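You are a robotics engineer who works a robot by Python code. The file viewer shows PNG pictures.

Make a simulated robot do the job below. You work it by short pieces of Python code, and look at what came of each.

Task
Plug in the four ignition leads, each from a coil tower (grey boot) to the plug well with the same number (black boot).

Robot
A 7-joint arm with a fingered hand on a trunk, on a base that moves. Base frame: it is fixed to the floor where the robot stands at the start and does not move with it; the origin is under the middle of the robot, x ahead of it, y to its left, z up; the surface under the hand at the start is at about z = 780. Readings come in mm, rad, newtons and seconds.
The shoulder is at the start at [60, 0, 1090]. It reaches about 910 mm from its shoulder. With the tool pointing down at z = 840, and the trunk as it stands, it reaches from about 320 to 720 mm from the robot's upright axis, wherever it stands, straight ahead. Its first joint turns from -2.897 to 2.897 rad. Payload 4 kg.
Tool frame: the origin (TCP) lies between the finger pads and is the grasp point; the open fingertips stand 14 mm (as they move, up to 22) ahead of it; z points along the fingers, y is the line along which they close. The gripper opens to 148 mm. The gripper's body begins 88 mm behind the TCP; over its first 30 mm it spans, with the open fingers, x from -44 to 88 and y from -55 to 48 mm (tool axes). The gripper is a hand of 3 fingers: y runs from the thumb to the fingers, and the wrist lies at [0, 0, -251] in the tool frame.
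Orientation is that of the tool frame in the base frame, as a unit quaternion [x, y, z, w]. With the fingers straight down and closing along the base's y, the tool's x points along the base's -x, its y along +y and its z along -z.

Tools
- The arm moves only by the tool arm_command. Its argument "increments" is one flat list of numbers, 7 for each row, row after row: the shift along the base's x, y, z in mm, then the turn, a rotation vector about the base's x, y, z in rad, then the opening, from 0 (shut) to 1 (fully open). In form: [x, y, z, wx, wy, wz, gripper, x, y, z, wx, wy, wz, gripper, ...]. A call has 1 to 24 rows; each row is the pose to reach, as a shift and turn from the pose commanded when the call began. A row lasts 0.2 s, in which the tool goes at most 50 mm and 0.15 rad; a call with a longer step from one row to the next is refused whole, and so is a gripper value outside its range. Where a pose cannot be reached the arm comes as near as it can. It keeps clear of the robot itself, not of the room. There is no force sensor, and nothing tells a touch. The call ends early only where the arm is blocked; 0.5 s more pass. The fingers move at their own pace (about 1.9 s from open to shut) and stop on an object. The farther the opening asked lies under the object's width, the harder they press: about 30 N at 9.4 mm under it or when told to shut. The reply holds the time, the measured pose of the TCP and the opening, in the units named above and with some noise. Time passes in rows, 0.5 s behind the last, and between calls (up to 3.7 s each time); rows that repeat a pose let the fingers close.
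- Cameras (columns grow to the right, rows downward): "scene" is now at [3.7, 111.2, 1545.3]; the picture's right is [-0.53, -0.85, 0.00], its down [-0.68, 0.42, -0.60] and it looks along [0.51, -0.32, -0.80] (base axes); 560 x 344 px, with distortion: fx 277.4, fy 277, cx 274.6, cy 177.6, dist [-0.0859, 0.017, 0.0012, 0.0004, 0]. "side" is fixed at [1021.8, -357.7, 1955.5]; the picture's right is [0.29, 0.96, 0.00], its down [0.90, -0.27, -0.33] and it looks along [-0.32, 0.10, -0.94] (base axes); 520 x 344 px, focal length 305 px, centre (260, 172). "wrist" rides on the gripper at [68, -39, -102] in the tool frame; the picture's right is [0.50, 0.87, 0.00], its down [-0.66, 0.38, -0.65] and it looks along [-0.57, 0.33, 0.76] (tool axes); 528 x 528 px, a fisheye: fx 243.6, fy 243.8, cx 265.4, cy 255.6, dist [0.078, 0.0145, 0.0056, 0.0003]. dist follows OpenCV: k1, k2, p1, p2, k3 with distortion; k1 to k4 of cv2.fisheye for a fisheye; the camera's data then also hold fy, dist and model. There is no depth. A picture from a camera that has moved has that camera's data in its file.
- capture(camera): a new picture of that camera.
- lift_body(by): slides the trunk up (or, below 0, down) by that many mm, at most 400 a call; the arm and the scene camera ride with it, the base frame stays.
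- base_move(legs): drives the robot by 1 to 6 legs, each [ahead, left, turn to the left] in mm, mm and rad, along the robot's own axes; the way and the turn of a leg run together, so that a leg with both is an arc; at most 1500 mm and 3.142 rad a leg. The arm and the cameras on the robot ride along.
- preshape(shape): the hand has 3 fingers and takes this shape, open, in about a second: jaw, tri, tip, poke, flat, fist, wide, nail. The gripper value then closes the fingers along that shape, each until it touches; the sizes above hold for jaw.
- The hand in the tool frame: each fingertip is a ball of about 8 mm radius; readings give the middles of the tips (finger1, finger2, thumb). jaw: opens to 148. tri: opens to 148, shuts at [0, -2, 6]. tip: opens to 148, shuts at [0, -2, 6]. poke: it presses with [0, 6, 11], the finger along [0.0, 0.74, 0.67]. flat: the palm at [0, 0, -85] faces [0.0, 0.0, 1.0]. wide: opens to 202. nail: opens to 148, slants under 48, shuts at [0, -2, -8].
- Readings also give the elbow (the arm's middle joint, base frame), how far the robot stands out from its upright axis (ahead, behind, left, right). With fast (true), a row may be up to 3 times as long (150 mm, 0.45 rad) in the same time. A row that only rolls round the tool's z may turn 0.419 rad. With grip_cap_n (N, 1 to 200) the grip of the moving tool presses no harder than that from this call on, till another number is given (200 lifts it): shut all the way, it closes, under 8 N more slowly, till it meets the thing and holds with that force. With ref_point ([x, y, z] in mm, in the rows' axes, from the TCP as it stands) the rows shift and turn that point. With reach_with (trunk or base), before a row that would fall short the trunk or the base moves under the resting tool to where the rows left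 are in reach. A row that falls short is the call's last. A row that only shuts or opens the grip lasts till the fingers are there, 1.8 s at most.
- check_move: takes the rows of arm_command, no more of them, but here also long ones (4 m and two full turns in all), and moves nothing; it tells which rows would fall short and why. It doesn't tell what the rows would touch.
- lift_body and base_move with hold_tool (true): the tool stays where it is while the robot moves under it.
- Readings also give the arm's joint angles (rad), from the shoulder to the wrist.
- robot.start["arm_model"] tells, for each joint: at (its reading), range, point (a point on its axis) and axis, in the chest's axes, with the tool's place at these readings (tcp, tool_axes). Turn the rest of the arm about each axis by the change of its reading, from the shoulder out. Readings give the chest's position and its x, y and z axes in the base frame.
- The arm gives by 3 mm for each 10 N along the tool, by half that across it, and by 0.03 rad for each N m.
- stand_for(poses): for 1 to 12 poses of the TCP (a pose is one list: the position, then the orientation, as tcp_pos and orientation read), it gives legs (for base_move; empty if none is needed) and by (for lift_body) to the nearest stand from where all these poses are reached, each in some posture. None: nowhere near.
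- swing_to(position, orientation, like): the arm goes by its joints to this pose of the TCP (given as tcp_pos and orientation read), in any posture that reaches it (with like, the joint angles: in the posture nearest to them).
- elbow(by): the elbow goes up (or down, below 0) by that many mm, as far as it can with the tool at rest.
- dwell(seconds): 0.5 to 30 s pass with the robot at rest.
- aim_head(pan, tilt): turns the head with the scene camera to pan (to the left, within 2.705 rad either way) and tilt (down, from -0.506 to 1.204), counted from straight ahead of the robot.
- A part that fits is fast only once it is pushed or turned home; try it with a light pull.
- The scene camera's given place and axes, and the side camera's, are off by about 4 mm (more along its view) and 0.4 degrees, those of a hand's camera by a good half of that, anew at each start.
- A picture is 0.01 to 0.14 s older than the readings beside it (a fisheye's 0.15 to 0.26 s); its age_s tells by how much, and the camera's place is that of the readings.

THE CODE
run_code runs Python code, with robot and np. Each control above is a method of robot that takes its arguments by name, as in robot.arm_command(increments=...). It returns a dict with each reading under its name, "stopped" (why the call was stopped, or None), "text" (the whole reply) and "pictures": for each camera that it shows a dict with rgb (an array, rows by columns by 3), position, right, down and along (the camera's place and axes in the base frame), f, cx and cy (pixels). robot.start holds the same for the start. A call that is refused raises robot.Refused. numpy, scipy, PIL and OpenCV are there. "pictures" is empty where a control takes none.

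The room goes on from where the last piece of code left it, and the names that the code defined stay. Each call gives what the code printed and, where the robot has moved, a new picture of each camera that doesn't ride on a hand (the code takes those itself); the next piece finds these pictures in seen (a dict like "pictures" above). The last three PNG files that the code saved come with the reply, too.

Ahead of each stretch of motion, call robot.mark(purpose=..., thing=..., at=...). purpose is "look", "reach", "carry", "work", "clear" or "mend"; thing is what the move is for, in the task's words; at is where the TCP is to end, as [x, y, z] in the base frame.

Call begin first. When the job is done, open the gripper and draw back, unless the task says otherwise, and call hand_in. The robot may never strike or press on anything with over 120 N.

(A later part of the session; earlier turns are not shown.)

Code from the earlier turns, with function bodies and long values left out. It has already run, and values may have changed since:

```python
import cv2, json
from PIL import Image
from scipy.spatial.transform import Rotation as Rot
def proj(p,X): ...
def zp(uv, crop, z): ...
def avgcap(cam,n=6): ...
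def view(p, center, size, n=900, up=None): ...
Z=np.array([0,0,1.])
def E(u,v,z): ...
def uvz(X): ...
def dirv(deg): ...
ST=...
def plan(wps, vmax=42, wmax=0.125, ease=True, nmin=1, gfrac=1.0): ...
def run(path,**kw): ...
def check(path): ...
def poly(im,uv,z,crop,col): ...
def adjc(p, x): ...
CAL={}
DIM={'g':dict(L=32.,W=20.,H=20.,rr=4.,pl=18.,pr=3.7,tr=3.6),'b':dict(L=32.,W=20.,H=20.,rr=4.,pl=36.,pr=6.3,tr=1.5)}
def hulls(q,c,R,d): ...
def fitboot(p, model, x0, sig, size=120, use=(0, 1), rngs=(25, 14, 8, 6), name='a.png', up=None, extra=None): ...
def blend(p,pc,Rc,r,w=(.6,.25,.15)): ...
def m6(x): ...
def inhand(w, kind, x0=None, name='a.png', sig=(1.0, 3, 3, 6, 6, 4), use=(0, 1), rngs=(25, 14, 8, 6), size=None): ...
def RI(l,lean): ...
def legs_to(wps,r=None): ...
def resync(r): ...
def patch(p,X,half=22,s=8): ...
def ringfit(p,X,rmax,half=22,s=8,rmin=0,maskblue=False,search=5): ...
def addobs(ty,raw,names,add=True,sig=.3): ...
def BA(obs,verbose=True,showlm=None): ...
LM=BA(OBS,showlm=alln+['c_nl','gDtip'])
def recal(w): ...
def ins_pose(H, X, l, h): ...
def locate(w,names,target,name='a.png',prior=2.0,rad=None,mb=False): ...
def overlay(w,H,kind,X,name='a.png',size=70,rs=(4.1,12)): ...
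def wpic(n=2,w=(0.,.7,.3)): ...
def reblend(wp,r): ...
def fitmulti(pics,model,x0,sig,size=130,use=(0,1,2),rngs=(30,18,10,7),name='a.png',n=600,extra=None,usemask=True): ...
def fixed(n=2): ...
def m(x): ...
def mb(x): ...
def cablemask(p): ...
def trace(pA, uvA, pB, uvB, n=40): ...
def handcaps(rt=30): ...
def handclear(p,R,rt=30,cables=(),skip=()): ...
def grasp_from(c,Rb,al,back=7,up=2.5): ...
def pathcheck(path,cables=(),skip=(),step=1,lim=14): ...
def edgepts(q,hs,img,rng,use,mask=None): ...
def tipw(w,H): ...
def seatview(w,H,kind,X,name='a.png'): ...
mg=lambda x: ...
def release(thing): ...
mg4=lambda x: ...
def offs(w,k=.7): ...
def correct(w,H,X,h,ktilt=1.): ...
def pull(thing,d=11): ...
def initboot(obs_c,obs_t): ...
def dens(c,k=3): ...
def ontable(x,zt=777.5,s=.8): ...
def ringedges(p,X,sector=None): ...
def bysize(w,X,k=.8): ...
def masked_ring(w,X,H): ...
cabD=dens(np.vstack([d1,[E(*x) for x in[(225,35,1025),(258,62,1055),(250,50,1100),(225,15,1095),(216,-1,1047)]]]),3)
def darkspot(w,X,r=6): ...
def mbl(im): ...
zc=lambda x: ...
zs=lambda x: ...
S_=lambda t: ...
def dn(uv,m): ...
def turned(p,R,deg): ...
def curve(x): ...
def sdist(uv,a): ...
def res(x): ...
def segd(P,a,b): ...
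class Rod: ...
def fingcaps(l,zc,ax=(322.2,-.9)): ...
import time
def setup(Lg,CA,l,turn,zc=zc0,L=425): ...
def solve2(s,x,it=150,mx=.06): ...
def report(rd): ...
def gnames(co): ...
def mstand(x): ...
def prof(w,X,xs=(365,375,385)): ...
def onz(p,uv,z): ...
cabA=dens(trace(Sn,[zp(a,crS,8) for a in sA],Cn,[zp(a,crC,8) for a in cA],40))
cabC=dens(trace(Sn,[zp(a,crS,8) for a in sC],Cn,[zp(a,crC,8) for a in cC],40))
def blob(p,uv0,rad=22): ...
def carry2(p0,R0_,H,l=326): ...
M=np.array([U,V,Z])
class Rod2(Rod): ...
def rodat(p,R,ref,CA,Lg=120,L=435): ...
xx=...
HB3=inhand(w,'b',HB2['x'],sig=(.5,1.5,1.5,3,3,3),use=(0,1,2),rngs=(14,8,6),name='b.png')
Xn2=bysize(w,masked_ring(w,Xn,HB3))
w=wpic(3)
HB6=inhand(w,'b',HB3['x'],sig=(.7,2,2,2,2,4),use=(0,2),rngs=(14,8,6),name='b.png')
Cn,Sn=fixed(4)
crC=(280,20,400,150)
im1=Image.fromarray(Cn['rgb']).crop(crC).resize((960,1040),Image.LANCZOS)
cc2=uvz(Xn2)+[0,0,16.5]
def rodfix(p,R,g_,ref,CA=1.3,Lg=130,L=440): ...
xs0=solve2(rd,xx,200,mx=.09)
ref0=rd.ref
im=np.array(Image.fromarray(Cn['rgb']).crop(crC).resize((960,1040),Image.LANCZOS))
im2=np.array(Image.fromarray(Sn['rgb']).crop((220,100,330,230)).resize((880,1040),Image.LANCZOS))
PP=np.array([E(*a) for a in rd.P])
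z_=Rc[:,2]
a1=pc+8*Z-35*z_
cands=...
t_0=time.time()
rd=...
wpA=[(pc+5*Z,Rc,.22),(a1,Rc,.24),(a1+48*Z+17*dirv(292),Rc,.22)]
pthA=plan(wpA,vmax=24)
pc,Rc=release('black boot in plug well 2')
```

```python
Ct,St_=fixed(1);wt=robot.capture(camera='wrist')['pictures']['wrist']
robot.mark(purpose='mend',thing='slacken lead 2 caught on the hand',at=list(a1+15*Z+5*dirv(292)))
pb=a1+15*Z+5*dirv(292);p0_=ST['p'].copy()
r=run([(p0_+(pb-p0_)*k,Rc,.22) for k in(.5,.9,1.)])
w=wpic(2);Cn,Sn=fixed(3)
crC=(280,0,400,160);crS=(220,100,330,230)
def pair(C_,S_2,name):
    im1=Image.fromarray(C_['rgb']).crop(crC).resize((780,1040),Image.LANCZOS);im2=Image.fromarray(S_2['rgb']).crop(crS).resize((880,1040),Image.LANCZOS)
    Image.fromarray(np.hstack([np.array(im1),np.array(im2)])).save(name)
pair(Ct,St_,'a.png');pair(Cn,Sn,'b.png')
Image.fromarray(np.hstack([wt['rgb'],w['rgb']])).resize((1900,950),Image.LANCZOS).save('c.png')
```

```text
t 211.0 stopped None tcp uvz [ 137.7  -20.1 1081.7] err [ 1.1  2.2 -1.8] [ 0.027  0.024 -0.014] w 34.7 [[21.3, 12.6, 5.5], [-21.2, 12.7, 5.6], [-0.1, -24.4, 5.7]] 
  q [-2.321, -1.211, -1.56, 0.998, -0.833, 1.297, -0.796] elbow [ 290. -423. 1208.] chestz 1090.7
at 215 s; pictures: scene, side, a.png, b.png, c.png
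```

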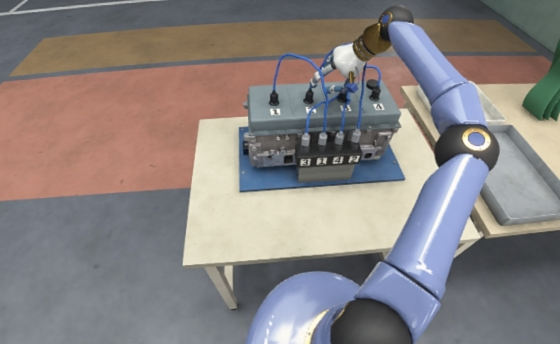

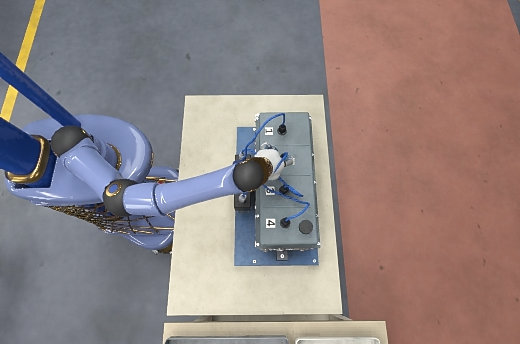

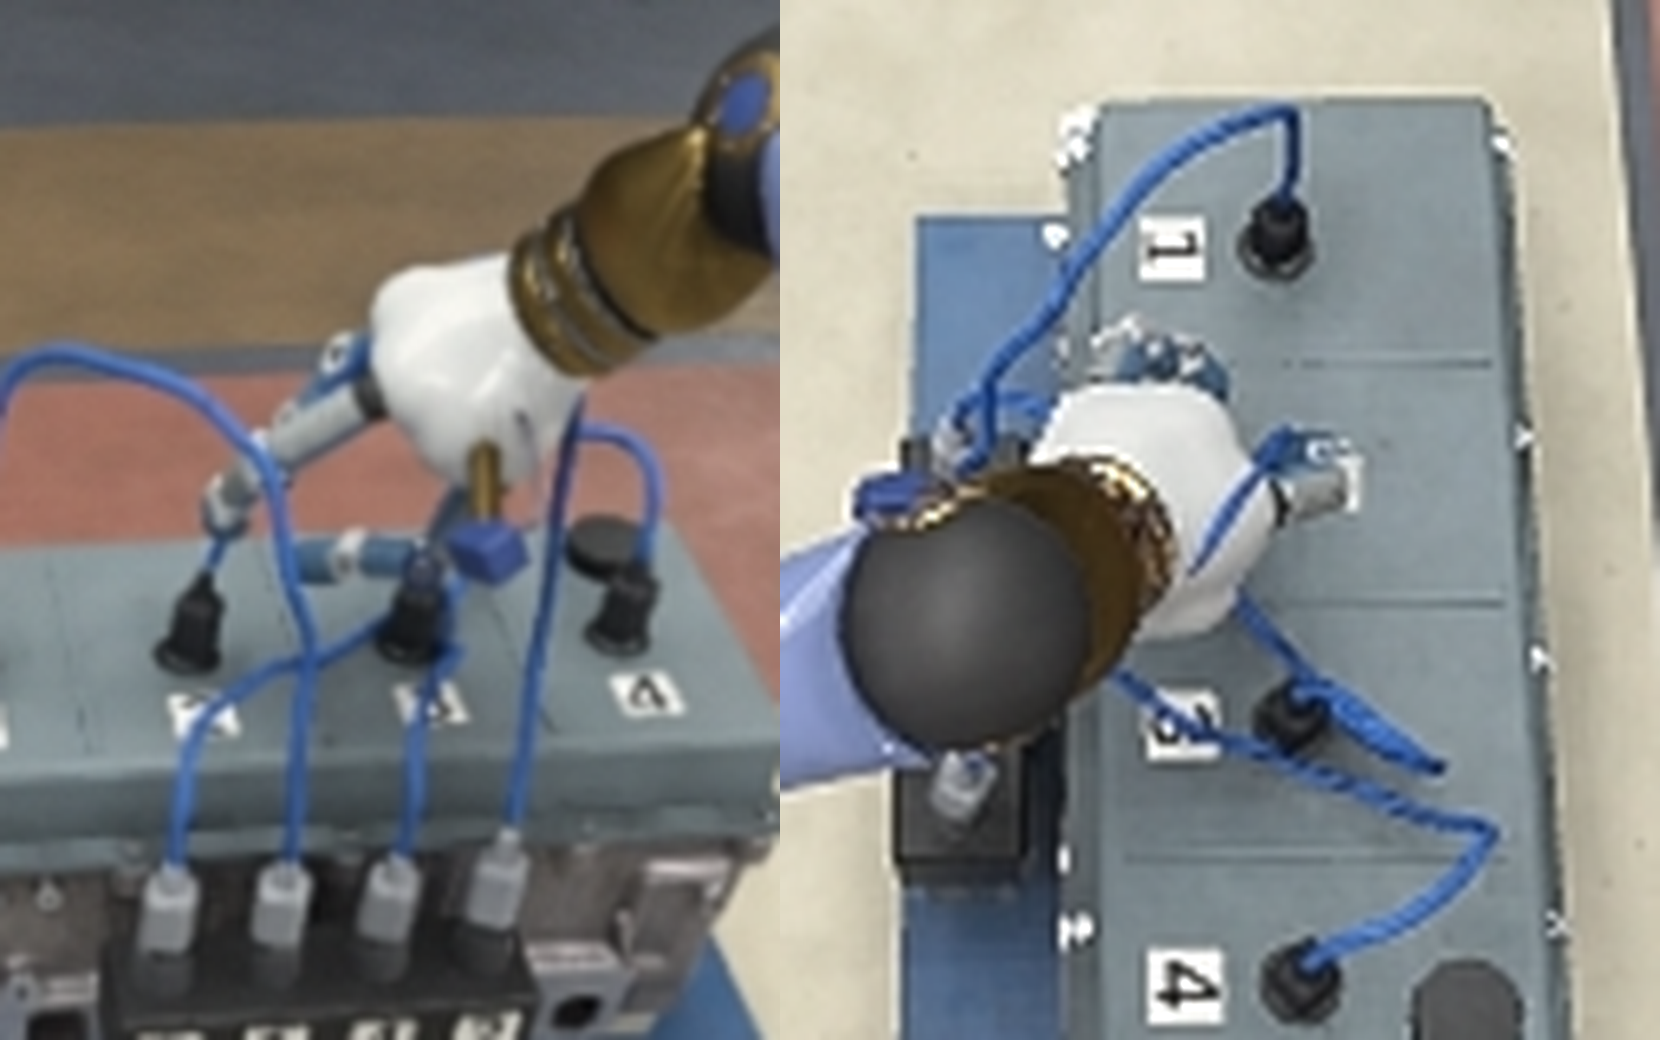

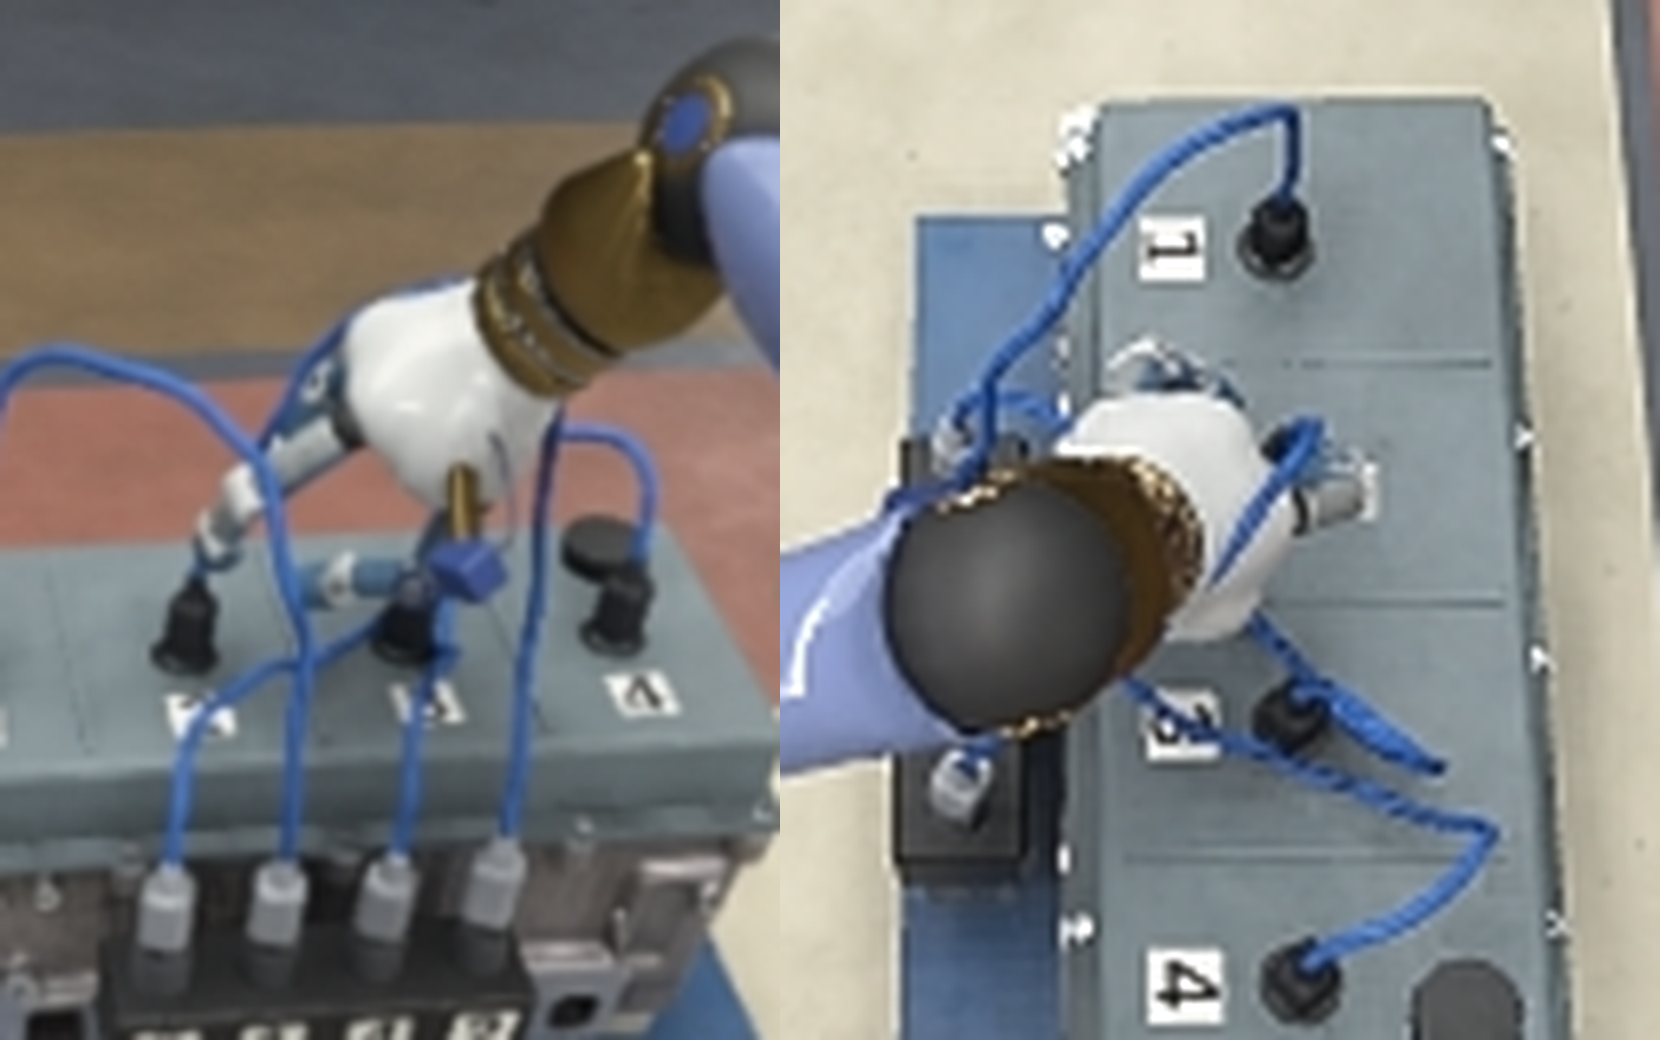

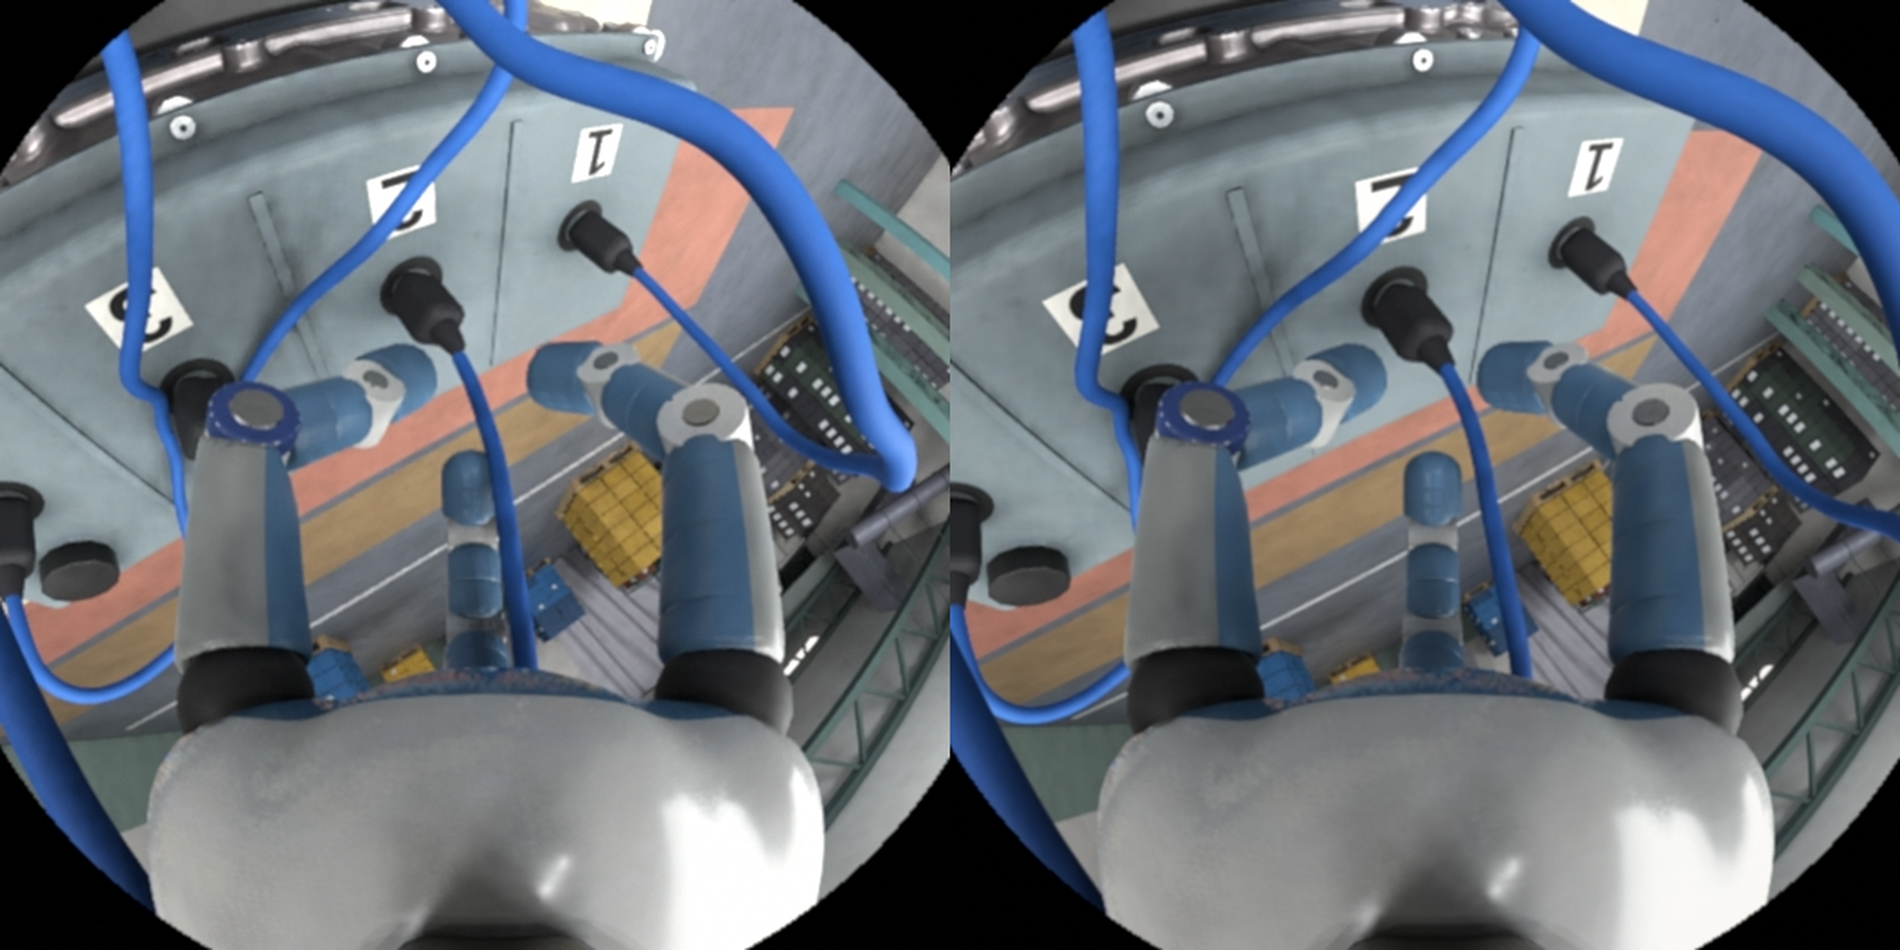

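```python
print(ST['r']['tcp_pos'])
p_=avgcap('wrist',4);b_=blend(p_,ST['p'],ST['R'],ST['r'],w=(1e-6,.7,.3-1e-6));w=adjc(b_,CAL['W'])
Cn,Sn=fixed(8)
ims=[(255*(view(w,X_+12*Z,70,600)['rgb']/255.)**.55).astype(np.uint8) for X_ in(LM['w2'],LM['w1'])]
Image.fromarray(np.hstack(ims)).save('a.png')
Xr=bysize(w,masked_ring(w,LM['w2'],None));print(uvz(Xr).round(1))
xs_,sd=fitboot(w,mstand,[*uvz(Xr)[:2],1018.8,327,0,0],np.array([.5,.5,3,10,2,2]),size=90,use=(0,2),rngs=(25,14,8,6),name='b.png');print(xs_.round(1),sd.round(1))
ims=[(255*(view(p_,E(180,-140,965),190,950)['rgb'][240:710]/255.)**.8).astype(np.uint8) for p_ in(Ct,Cn)]
Image.fromarray(np.vstack(ims)).save('c.png')
```

```text
[706.0, -197.8, 1081.7]
[13.61  0.39  0.71] 43
ring [13.65  0.02  0.02] 45 depth change -0.12
[ 109.    -0.3 1002.4]
[ 109.5    0.5 1019.1  323.9    0.5    1.4] [0.2 0.4 0.3 1.  1.  0.6]
at 231 s; pictures: a.png, b.png, c.png
```

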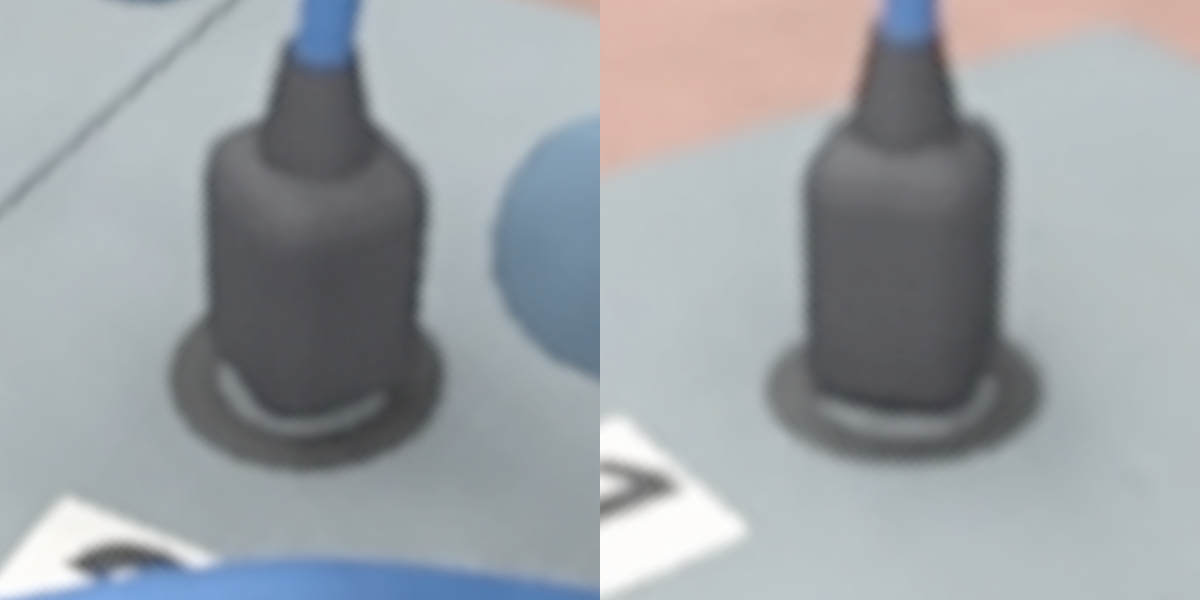

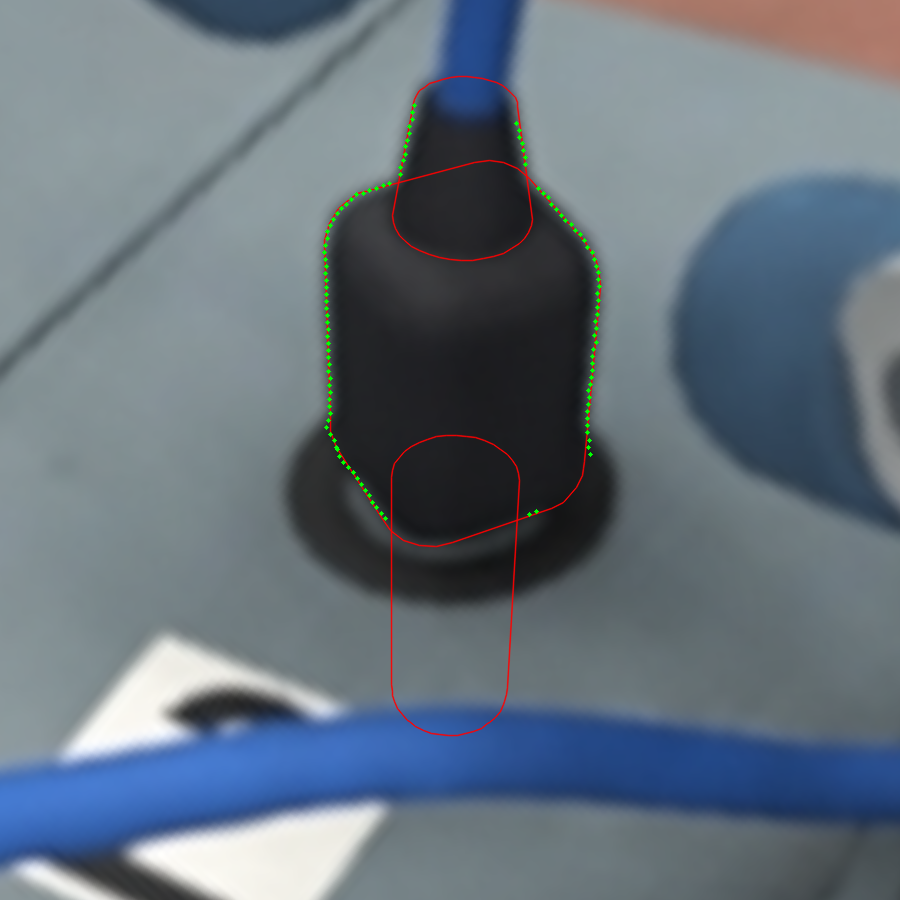

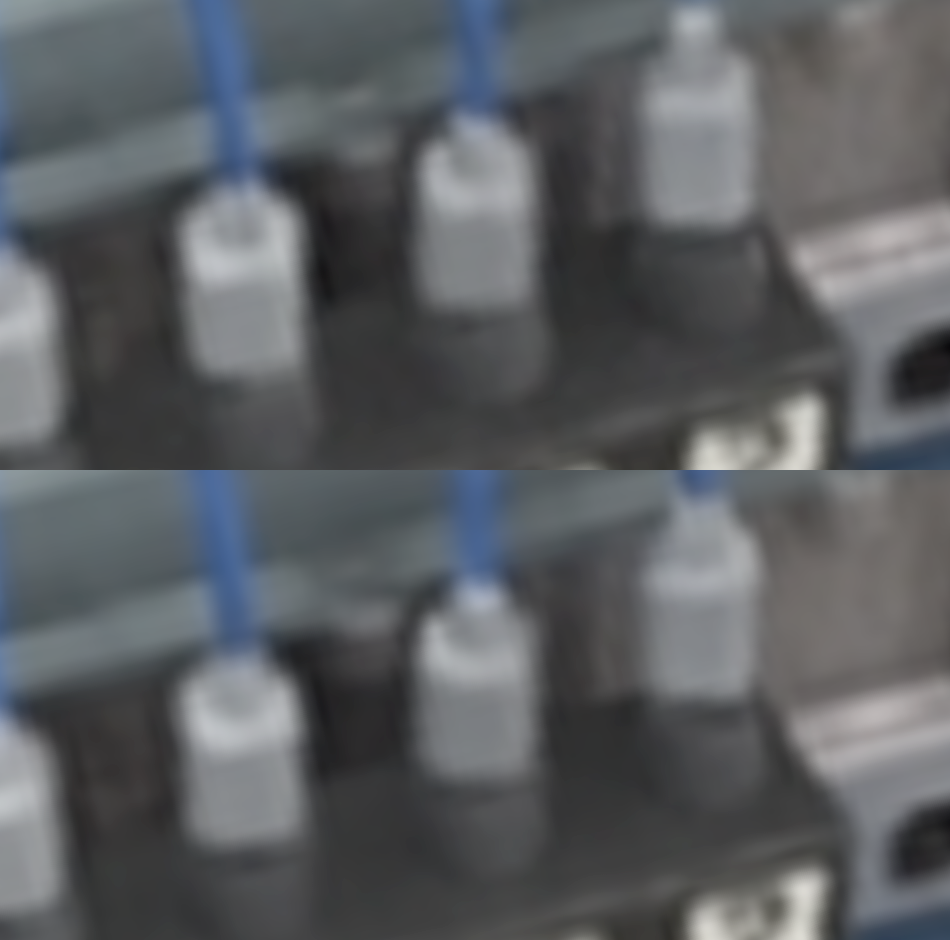

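```python
AA=dirv(311.2);BB=dirv(41.2)
def ab(X): d=X-LM['w2'];return np.array([d@AA,d@BB,X[2]])
def posab(a,b,z,l,lean=34): 
    p=LM['w2']+a*AA+b*BB;p=np.r_[p[:2],z];return p,RI(l,lean)
print(ab(ST['p']).round(0),np.degrees((Rot.from_matrix(RI(327,34))*Rot.from_matrix(ST['R']).inv()).as_rotvec()).round(1))
p1,R1=posab(33,4,1078,317)
print(uvz(p1).round(0),ab(p1-150*R1[:,2]).round(0),handclear(p1,R1,24,(cabA,cabC,cabD)))
robot.mark(purpose='mend',thing='slacken lead 2 caught on the hand',at=list(p1))
r=run(plan([(p1,R1,.2)],vmax=8,wmax=.06))
Cn,Sn=fixed(3);w=wpic(1)
pair(Cn,Sn,'b.png')
def mstg(x):
    ez=dirv(x[3]);ex=-Z;return E(*x[:3]),np.c_[ex,np.cross(ez,ex),ez],DIM['g']
q=view(Cn,E(155,-140,965),230,1380);im=(255*(q['rgb']/255.)**.8).astype(np.uint8)
for k,yw in(('t1',270),('t2',270),('t3',335),('t4',335)):
    for v_,_ in hulls(q,*mstg([*uvz(LM[k])[:2],966.9,yw])):poly(im,np.vstack([v_,v_[:1]]),1,(0,0),(255,255,0))
Image.fromarray(im[330:1000]).save('a.png')
Image.fromarray(w['rgb']).resize((950,950),Image.LANCZOS).save('c.png')
```

```text
[  34.    7. 1083.] [-1.2  0.4 -0. ]
[ 133.  -23. 1078.] [ 116.   12. 1202.] {0: (23, 'th'), 1: (22, 'f1'), 2: (20, 'th')}
t 233.1 stopped None tcp uvz [ 133.5  -20.3 1078.7] err [0.2 2.8 0.7] [ 0.01   0.009 -0.003] w 30.0 [[19.9, 11.3, 5.4], [-20.0, 11.6, 5.5], [0.1, -23.3, 5.5]] 
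  q [-2.285, -1.155, -1.607, 1.122, -0.862, 1.194, -0.571] elbow [ 296. -432. 1223.] chestz 1090.5
at 233 s; pictures: scene, side, b.png, a.png, c.png
```

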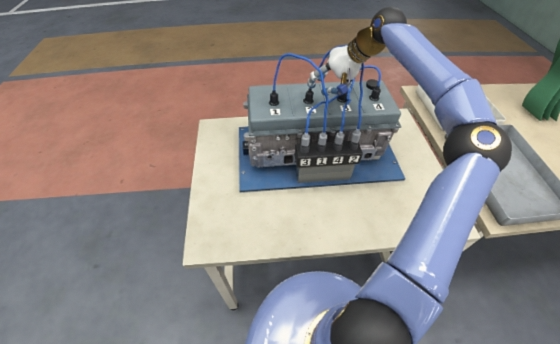

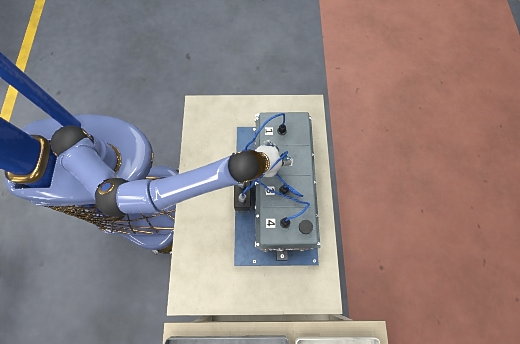

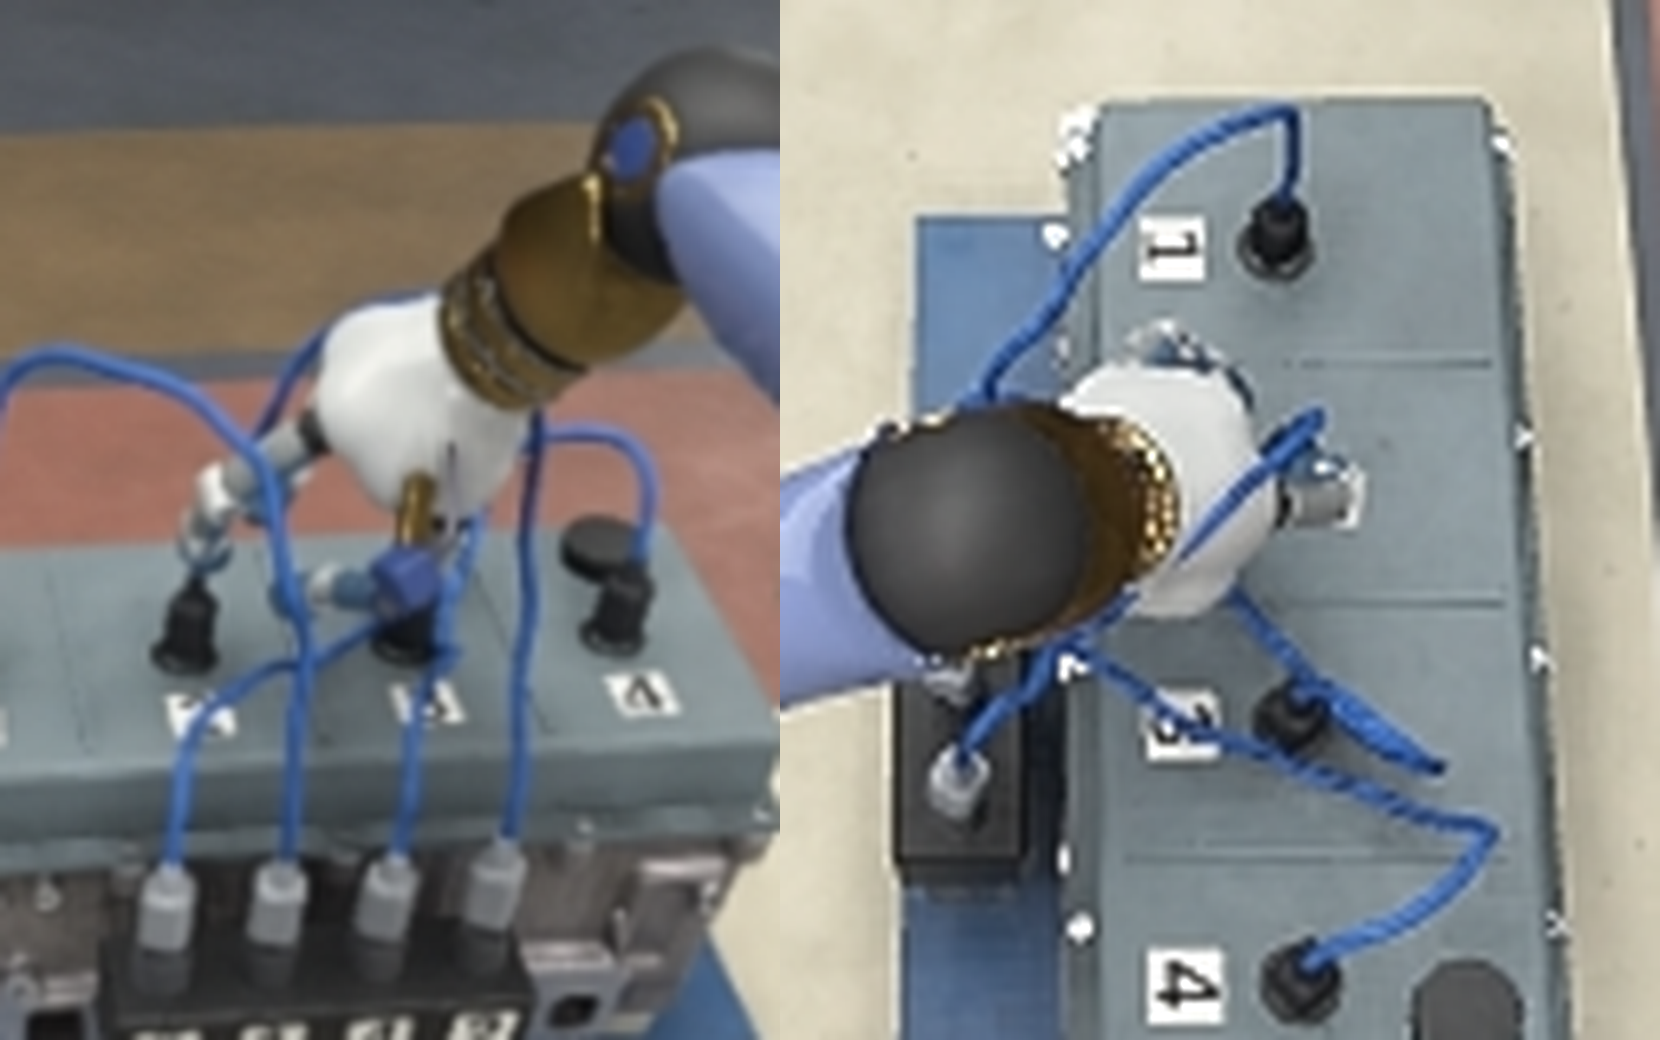

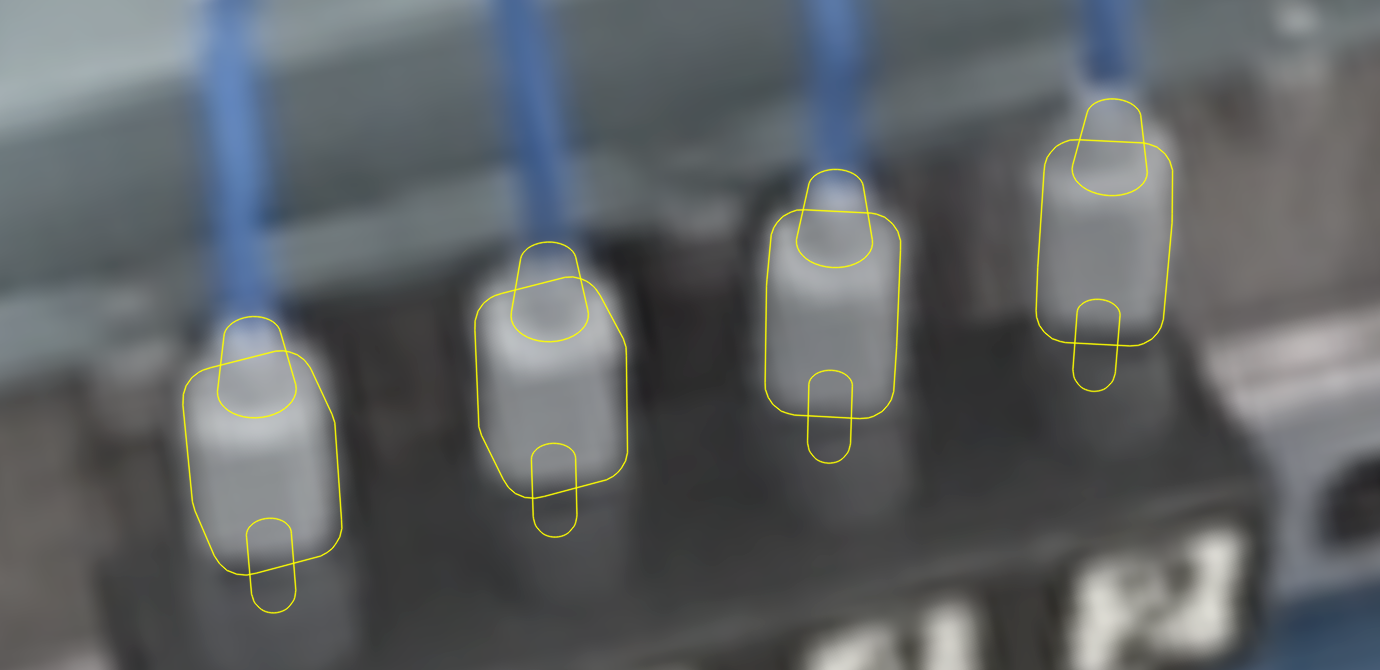

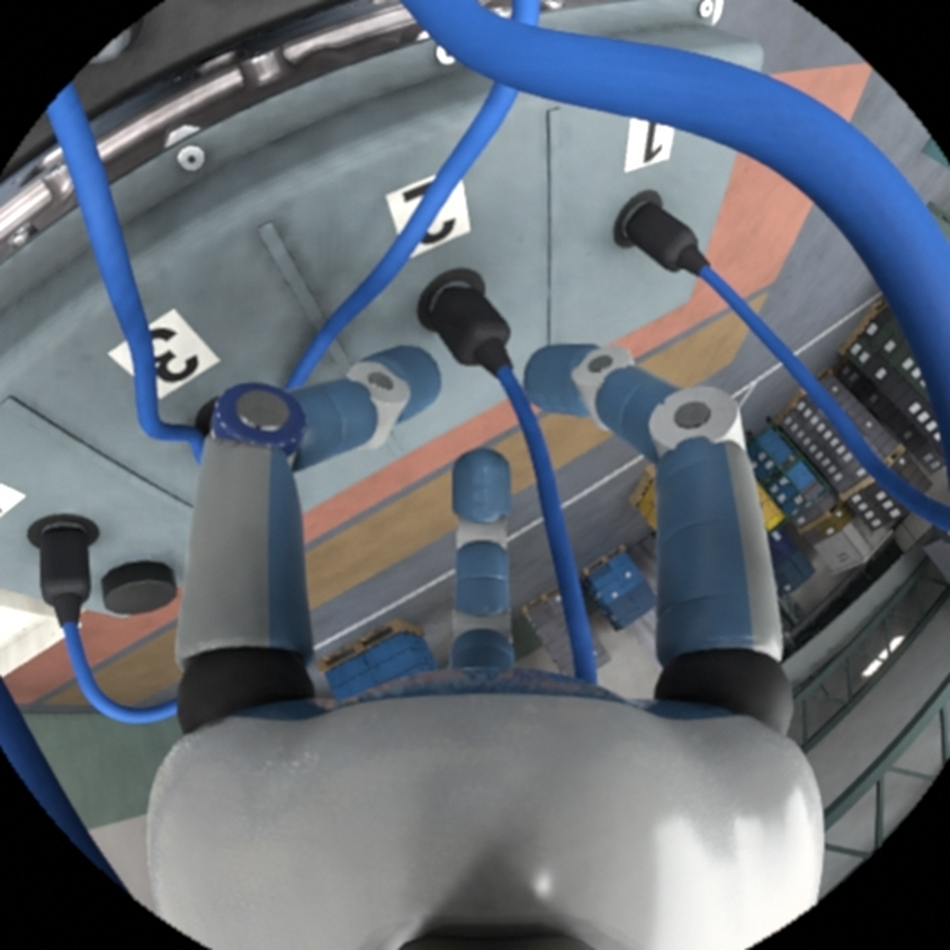

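```python
def handcaps2(rt=30):
    caps=handcaps(rt)[:9]
    for an in(30,150,270):
        e=np.array([np.cos(np.radians(an)),np.sin(np.radians(an)),0]);caps.append(('lobe%d'%an,22*e+[0,0,-105.],20*e+[0,0,-118.],28))
    caps+=[('palm',np.array([0,0,-112.]),np.array([0,0,-118.]),43),('wrist',np.array([0,0,-150.]),np.array([0,0,-251.]),35),('cam',np.array([76,-44,-110.]),np.array([40,-23,-125.]),14)]
    return caps
def rodfix(p,R,g_,ref,CA=1.3,Lg=130,L=445):
    rd=Rod2((230.4,-140,1000.4),(0,0,1),cc2+[0,0,29.5],(0,0,-1.),L=L,N=30,Lg=Lg,CA=CA);rd.n0=M@dirv(245);rd.m1=M@dirv(327);rd.ref=ref;rd.phi=0
    rd.caps=[(uvz(p+R@a),uvz(p+R@b),rad) for nm,a,b,rad in handcaps2(max(10,8+74*g_))];return rd
sB2=[(963,760),(990,715),(1030,688),(1060,650),(1125,605),(1185,555),(1240,490),(1300,440),(1320,412),(1290,430),(1278,445)]
cB2=[(510,838),(520,740),(522,640),(528,520),(535,420),(500,320),(440,293),(350,312),(300,365),(255,440),(215,510),(197,575)]
cabB2=trace(Sn,[zp((a[0]-780,a[1]),crS,8) for a in sB2],Cn,[zp(a,crC,6.5) for a in cB2],36)
print([ab(a).round(0).tolist() for a in cabB2[::3]],np.linalg.norm(np.diff(cabB2,axis=0),axis=1).sum())
esc=[(*posab(70,2,1079,297,48),.14),(*posab(106,-9,1085,283,55),.08),(*posab(137,-37,1087,276,55),.08),(*posab(185,-90,1087,276,52),.1)]
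pthE=plan(esc,vmax=12,wmax=.06,ease=False)
gq=np.array([(230.4,-140,1000)]+[uvz(a) for a in cabB2[2:-1]]+[cc2+[0,0,29.5]]);TB=np.diff(dn(dn(gq,12),31),axis=0);TB/=np.linalg.norm(TB,axis=1)[:,None]
x_=TB.ravel();ref=ref0;t_0=time.time()
for p,R,g_ in [(ST['p'],ST['R'],.2)]+pthE:
    rd=rodfix(p,R,g_,ref);x_=solve2(rd,x_,75,mx=.07);ref=rd.ref;Q=dn(rd.P,120)[:108]
    ds=[segd(Q,a,b).min()-r_-3.5 for a,b,r_ in rd.caps];k=int(np.argmin(ds))
    cl={n_:min((round(segd(np.array([uvz(a) for a in cb_]),a_,b_).min()-r_-3.5),handcaps2()[i][0]) for i,(a_,b_,r_) in enumerate(rd.caps)) for n_,cb_ in(('C',cabC),('A',cabA),('D',cabD))}
    sh=p+R@np.array([-40,20,-132.]);Ls=np.linalg.norm(sh-LM['w2']-46*Z)+np.linalg.norm(sh-LM['t4']-50*Z)
    print(ab(p).round(0),handcaps2()[k][0],round(min(ds),1),'top',int(rd.P[:,2].max()),'E',int(rd.en(x_[None])[0]),cl,'if stuck',int(Ls))
check(pthE)
```

```text
[[180.0, 3.0, 1000.0], [170.0, 9.0, 1055.0], [157.0, 19.0, 1085.0], [145.0, 23.0, 1118.0], [134.0, 32.0, 1148.0], [123.0, 39.0, 1173.0], [110.0, 43.0, 1186.0], [96.0, 43.0, 1195.0], [80.0, 41.0, 1197.0], [61.0, 39.0, 1191.0], [37.0, 34.0, 1173.0], [9.0, 10.0, 1095.0]] 426.2885657482124
[  33.    4. 1078.] lobe150 0.3 top 1191 E 251 {'C': (22, 'f1'), 'A': (23, 'th'), 'D': (21, 'th')} if stuck 407
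[  37.    5. 1078.] lobe150 0.1 top 1189 E 250 {'C': (20, 'f1'), 'A': (19, 'th'), 'D': (20, 'th')} if stuck 403
[  41.    5. 1078.] lobe150 0.3 top 1190 E 250 {'C': (18, 'f1'), 'A': (16, 'th'), 'D': (19, 'th')} if stuck 400
[  46.    5. 1078.] lobe150 0.1 top 1191 E 250 {'C': (16, 'f1'), 'A': (14, 'th'), 'D': (19, 'th')} if stuck 398
[  51.    5. 1078.] lobe150 0.0 top 1193 E 250 {'C': (15, 'f1'), 'A': (12, 'th'), 'D': (19, 'th')} if stuck 396
[  56.    4. 1078.] lobe150 0.1 top 1194 E 250 {'C': (13, 'f1'), 'A': (12, 'th'), 'D': (20, 'th')} if stuck 395
[  62.    3. 1079.] lobe150 0.6 top 1194 E 250 {'C': (12, 'f1'), 'A': (9, 'th'), 'D': (21, 'th')} if stuck 394
[  68.    2. 1079.] lobe150 3.4 top 1194 E 250 {'C': (10, 'f1'), 'A': (7, 'th'), 'D': (23, 'th')} if stuck 395
[  74.    1. 1079.] lobe150 6.2 top 1194 E 250 {'C': (9, 'f1'), 'A': (7, 'th'), 'D': (26, 'th')} if stuck 397
[  81.    0. 1081.] lobe150 10.0 top 1194 E 250 {'C': (7, 'f1'), 'A': (7, 'th'), 'D': (31, 'th')} if stuck 402
[  89.   -1. 1082.] f2 12.4 top 1194 E 250 {'C': (5, 'f1'), 'A': (8, 'th'), 'D': (37, 'th')} if stuck 409
[  98.   -4. 1084.] f2 11.4 top 1194 E 250 {'C': (3, 'f1'), 'A': (11, 'th'), 'D': (43, 'th')} if stuck 417
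[ 105.   -8. 1085.] f2 11.3 top 1194 E 250 {'C': (-1, 'f1'), 'A': (13, 'th'), 'D': (47, 'f1')} if stuck 425
[ 113.  -16. 1086.] f2 11.8 top 1194 E 250 {'C': (-2, 'f1'), 'A': (17, 'th'), 'D': (50, 'f1')} if stuck 437
[ 122.  -23. 1086.] f2 12.3 top 1194 E 250 {'C': (1, 'f1'), 'A': (19, 'th'), 'D': (54, 'f1')} if stuck 450
[ 130.  -31. 1087.] f2 17.2 top 1194 E 250 {'C': (4, 'f1'), 'A': (22, 'th'), 'D': (59, 'f1')} if stuck 464
[ 139.  -39. 1087.] f2 24.9 top 1194 E 250 {'C': (7, 'f1'), 'A': (26, 'th'), 'D': (64, 'f1')} if stuck 478
[ 147.  -47. 1087.] f2 33.1 top 1194 E 250 {'C': (12, 'f1'), 'A': (31, 'th'), 'D': (68, 'f1')} if stuck 492
[ 155.  -55. 1087.] f2 40.3 top 1194 E 250 {'C': (20, 'f1'), 'A': (38, 'th'), 'D': (74, 'f1')} if stuck 506
[ 163.  -64. 1087.] f2 47.7 top 1194 E 250 {'C': (28, 'f1'), 'A': (47, 'th'), 'D': (79, 'f1')} if stuck 521
[ 170.  -72. 1087.] f2 55.3 top 1194 E 250 {'C': (36, 'f1'), 'A': (56, 'f2'), 'D': (83, 'f1')} if stuck 537
[ 178.  -81. 1087.] f2 63.6 top 1194 E 250 {'C': (45, 'f1'), 'A': (63, 'f2'), 'D': (88, 'f1')} if stuck 552
[ 185.  -90. 1087.] f2 72.6 top 1194 E 250 {'C': (55, 'f1'), 'A': (72, 'f2'), 'D': (93, 'f1')} if stuck 568
22 rows every row is in reach
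fingertips at the last pose, as now bent (base frame): [[662.0, -360.0, 1095.0], [702.0, -367.0, 1095.0], [678.0, -385.0, 1067.0]]
at 233 s; pictures: scene, side
```

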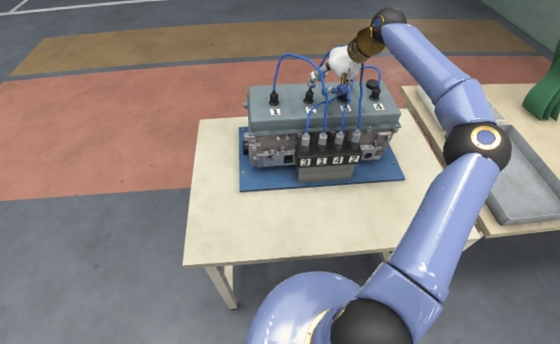

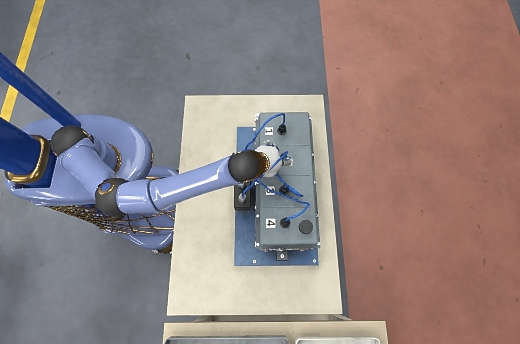

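```python
wpE=[(*posab(74,1,1079,295,49),.14)]
robot.mark(purpose='mend',thing='free the hand from lead 2',at=list(wpE[0][0]))
r=run(plan(wpE,vmax=12,wmax=.07))
Cn,Sn=fixed(2);w=wpic(1)
crC=(280,10,400,170);crS=(205,100,315,230)
pair(Cn,Sn,'b.png')
Image.fromarray(w['rgb']).resize((950,950),Image.LANCZOS).save('c.png')
```

```text
t 235.0 stopped None tcp uvz [ 159.3  -54.2 1080.9] err [1.2 1.8 1.9] [-0.003 -0.    -0.002] w 20.7 [[13.1, 7.9, 5.1], [-15.2, 7.9, 5.2], [-0.9, -18.4, 6.1]] 
  q [-1.913, -0.998, -1.644, 1.709, -0.984, 0.581, -0.031] elbow [ 340. -535. 1270.] chestz 1090.5
at 235 s; pictures: scene, side, b.png, c.png
```

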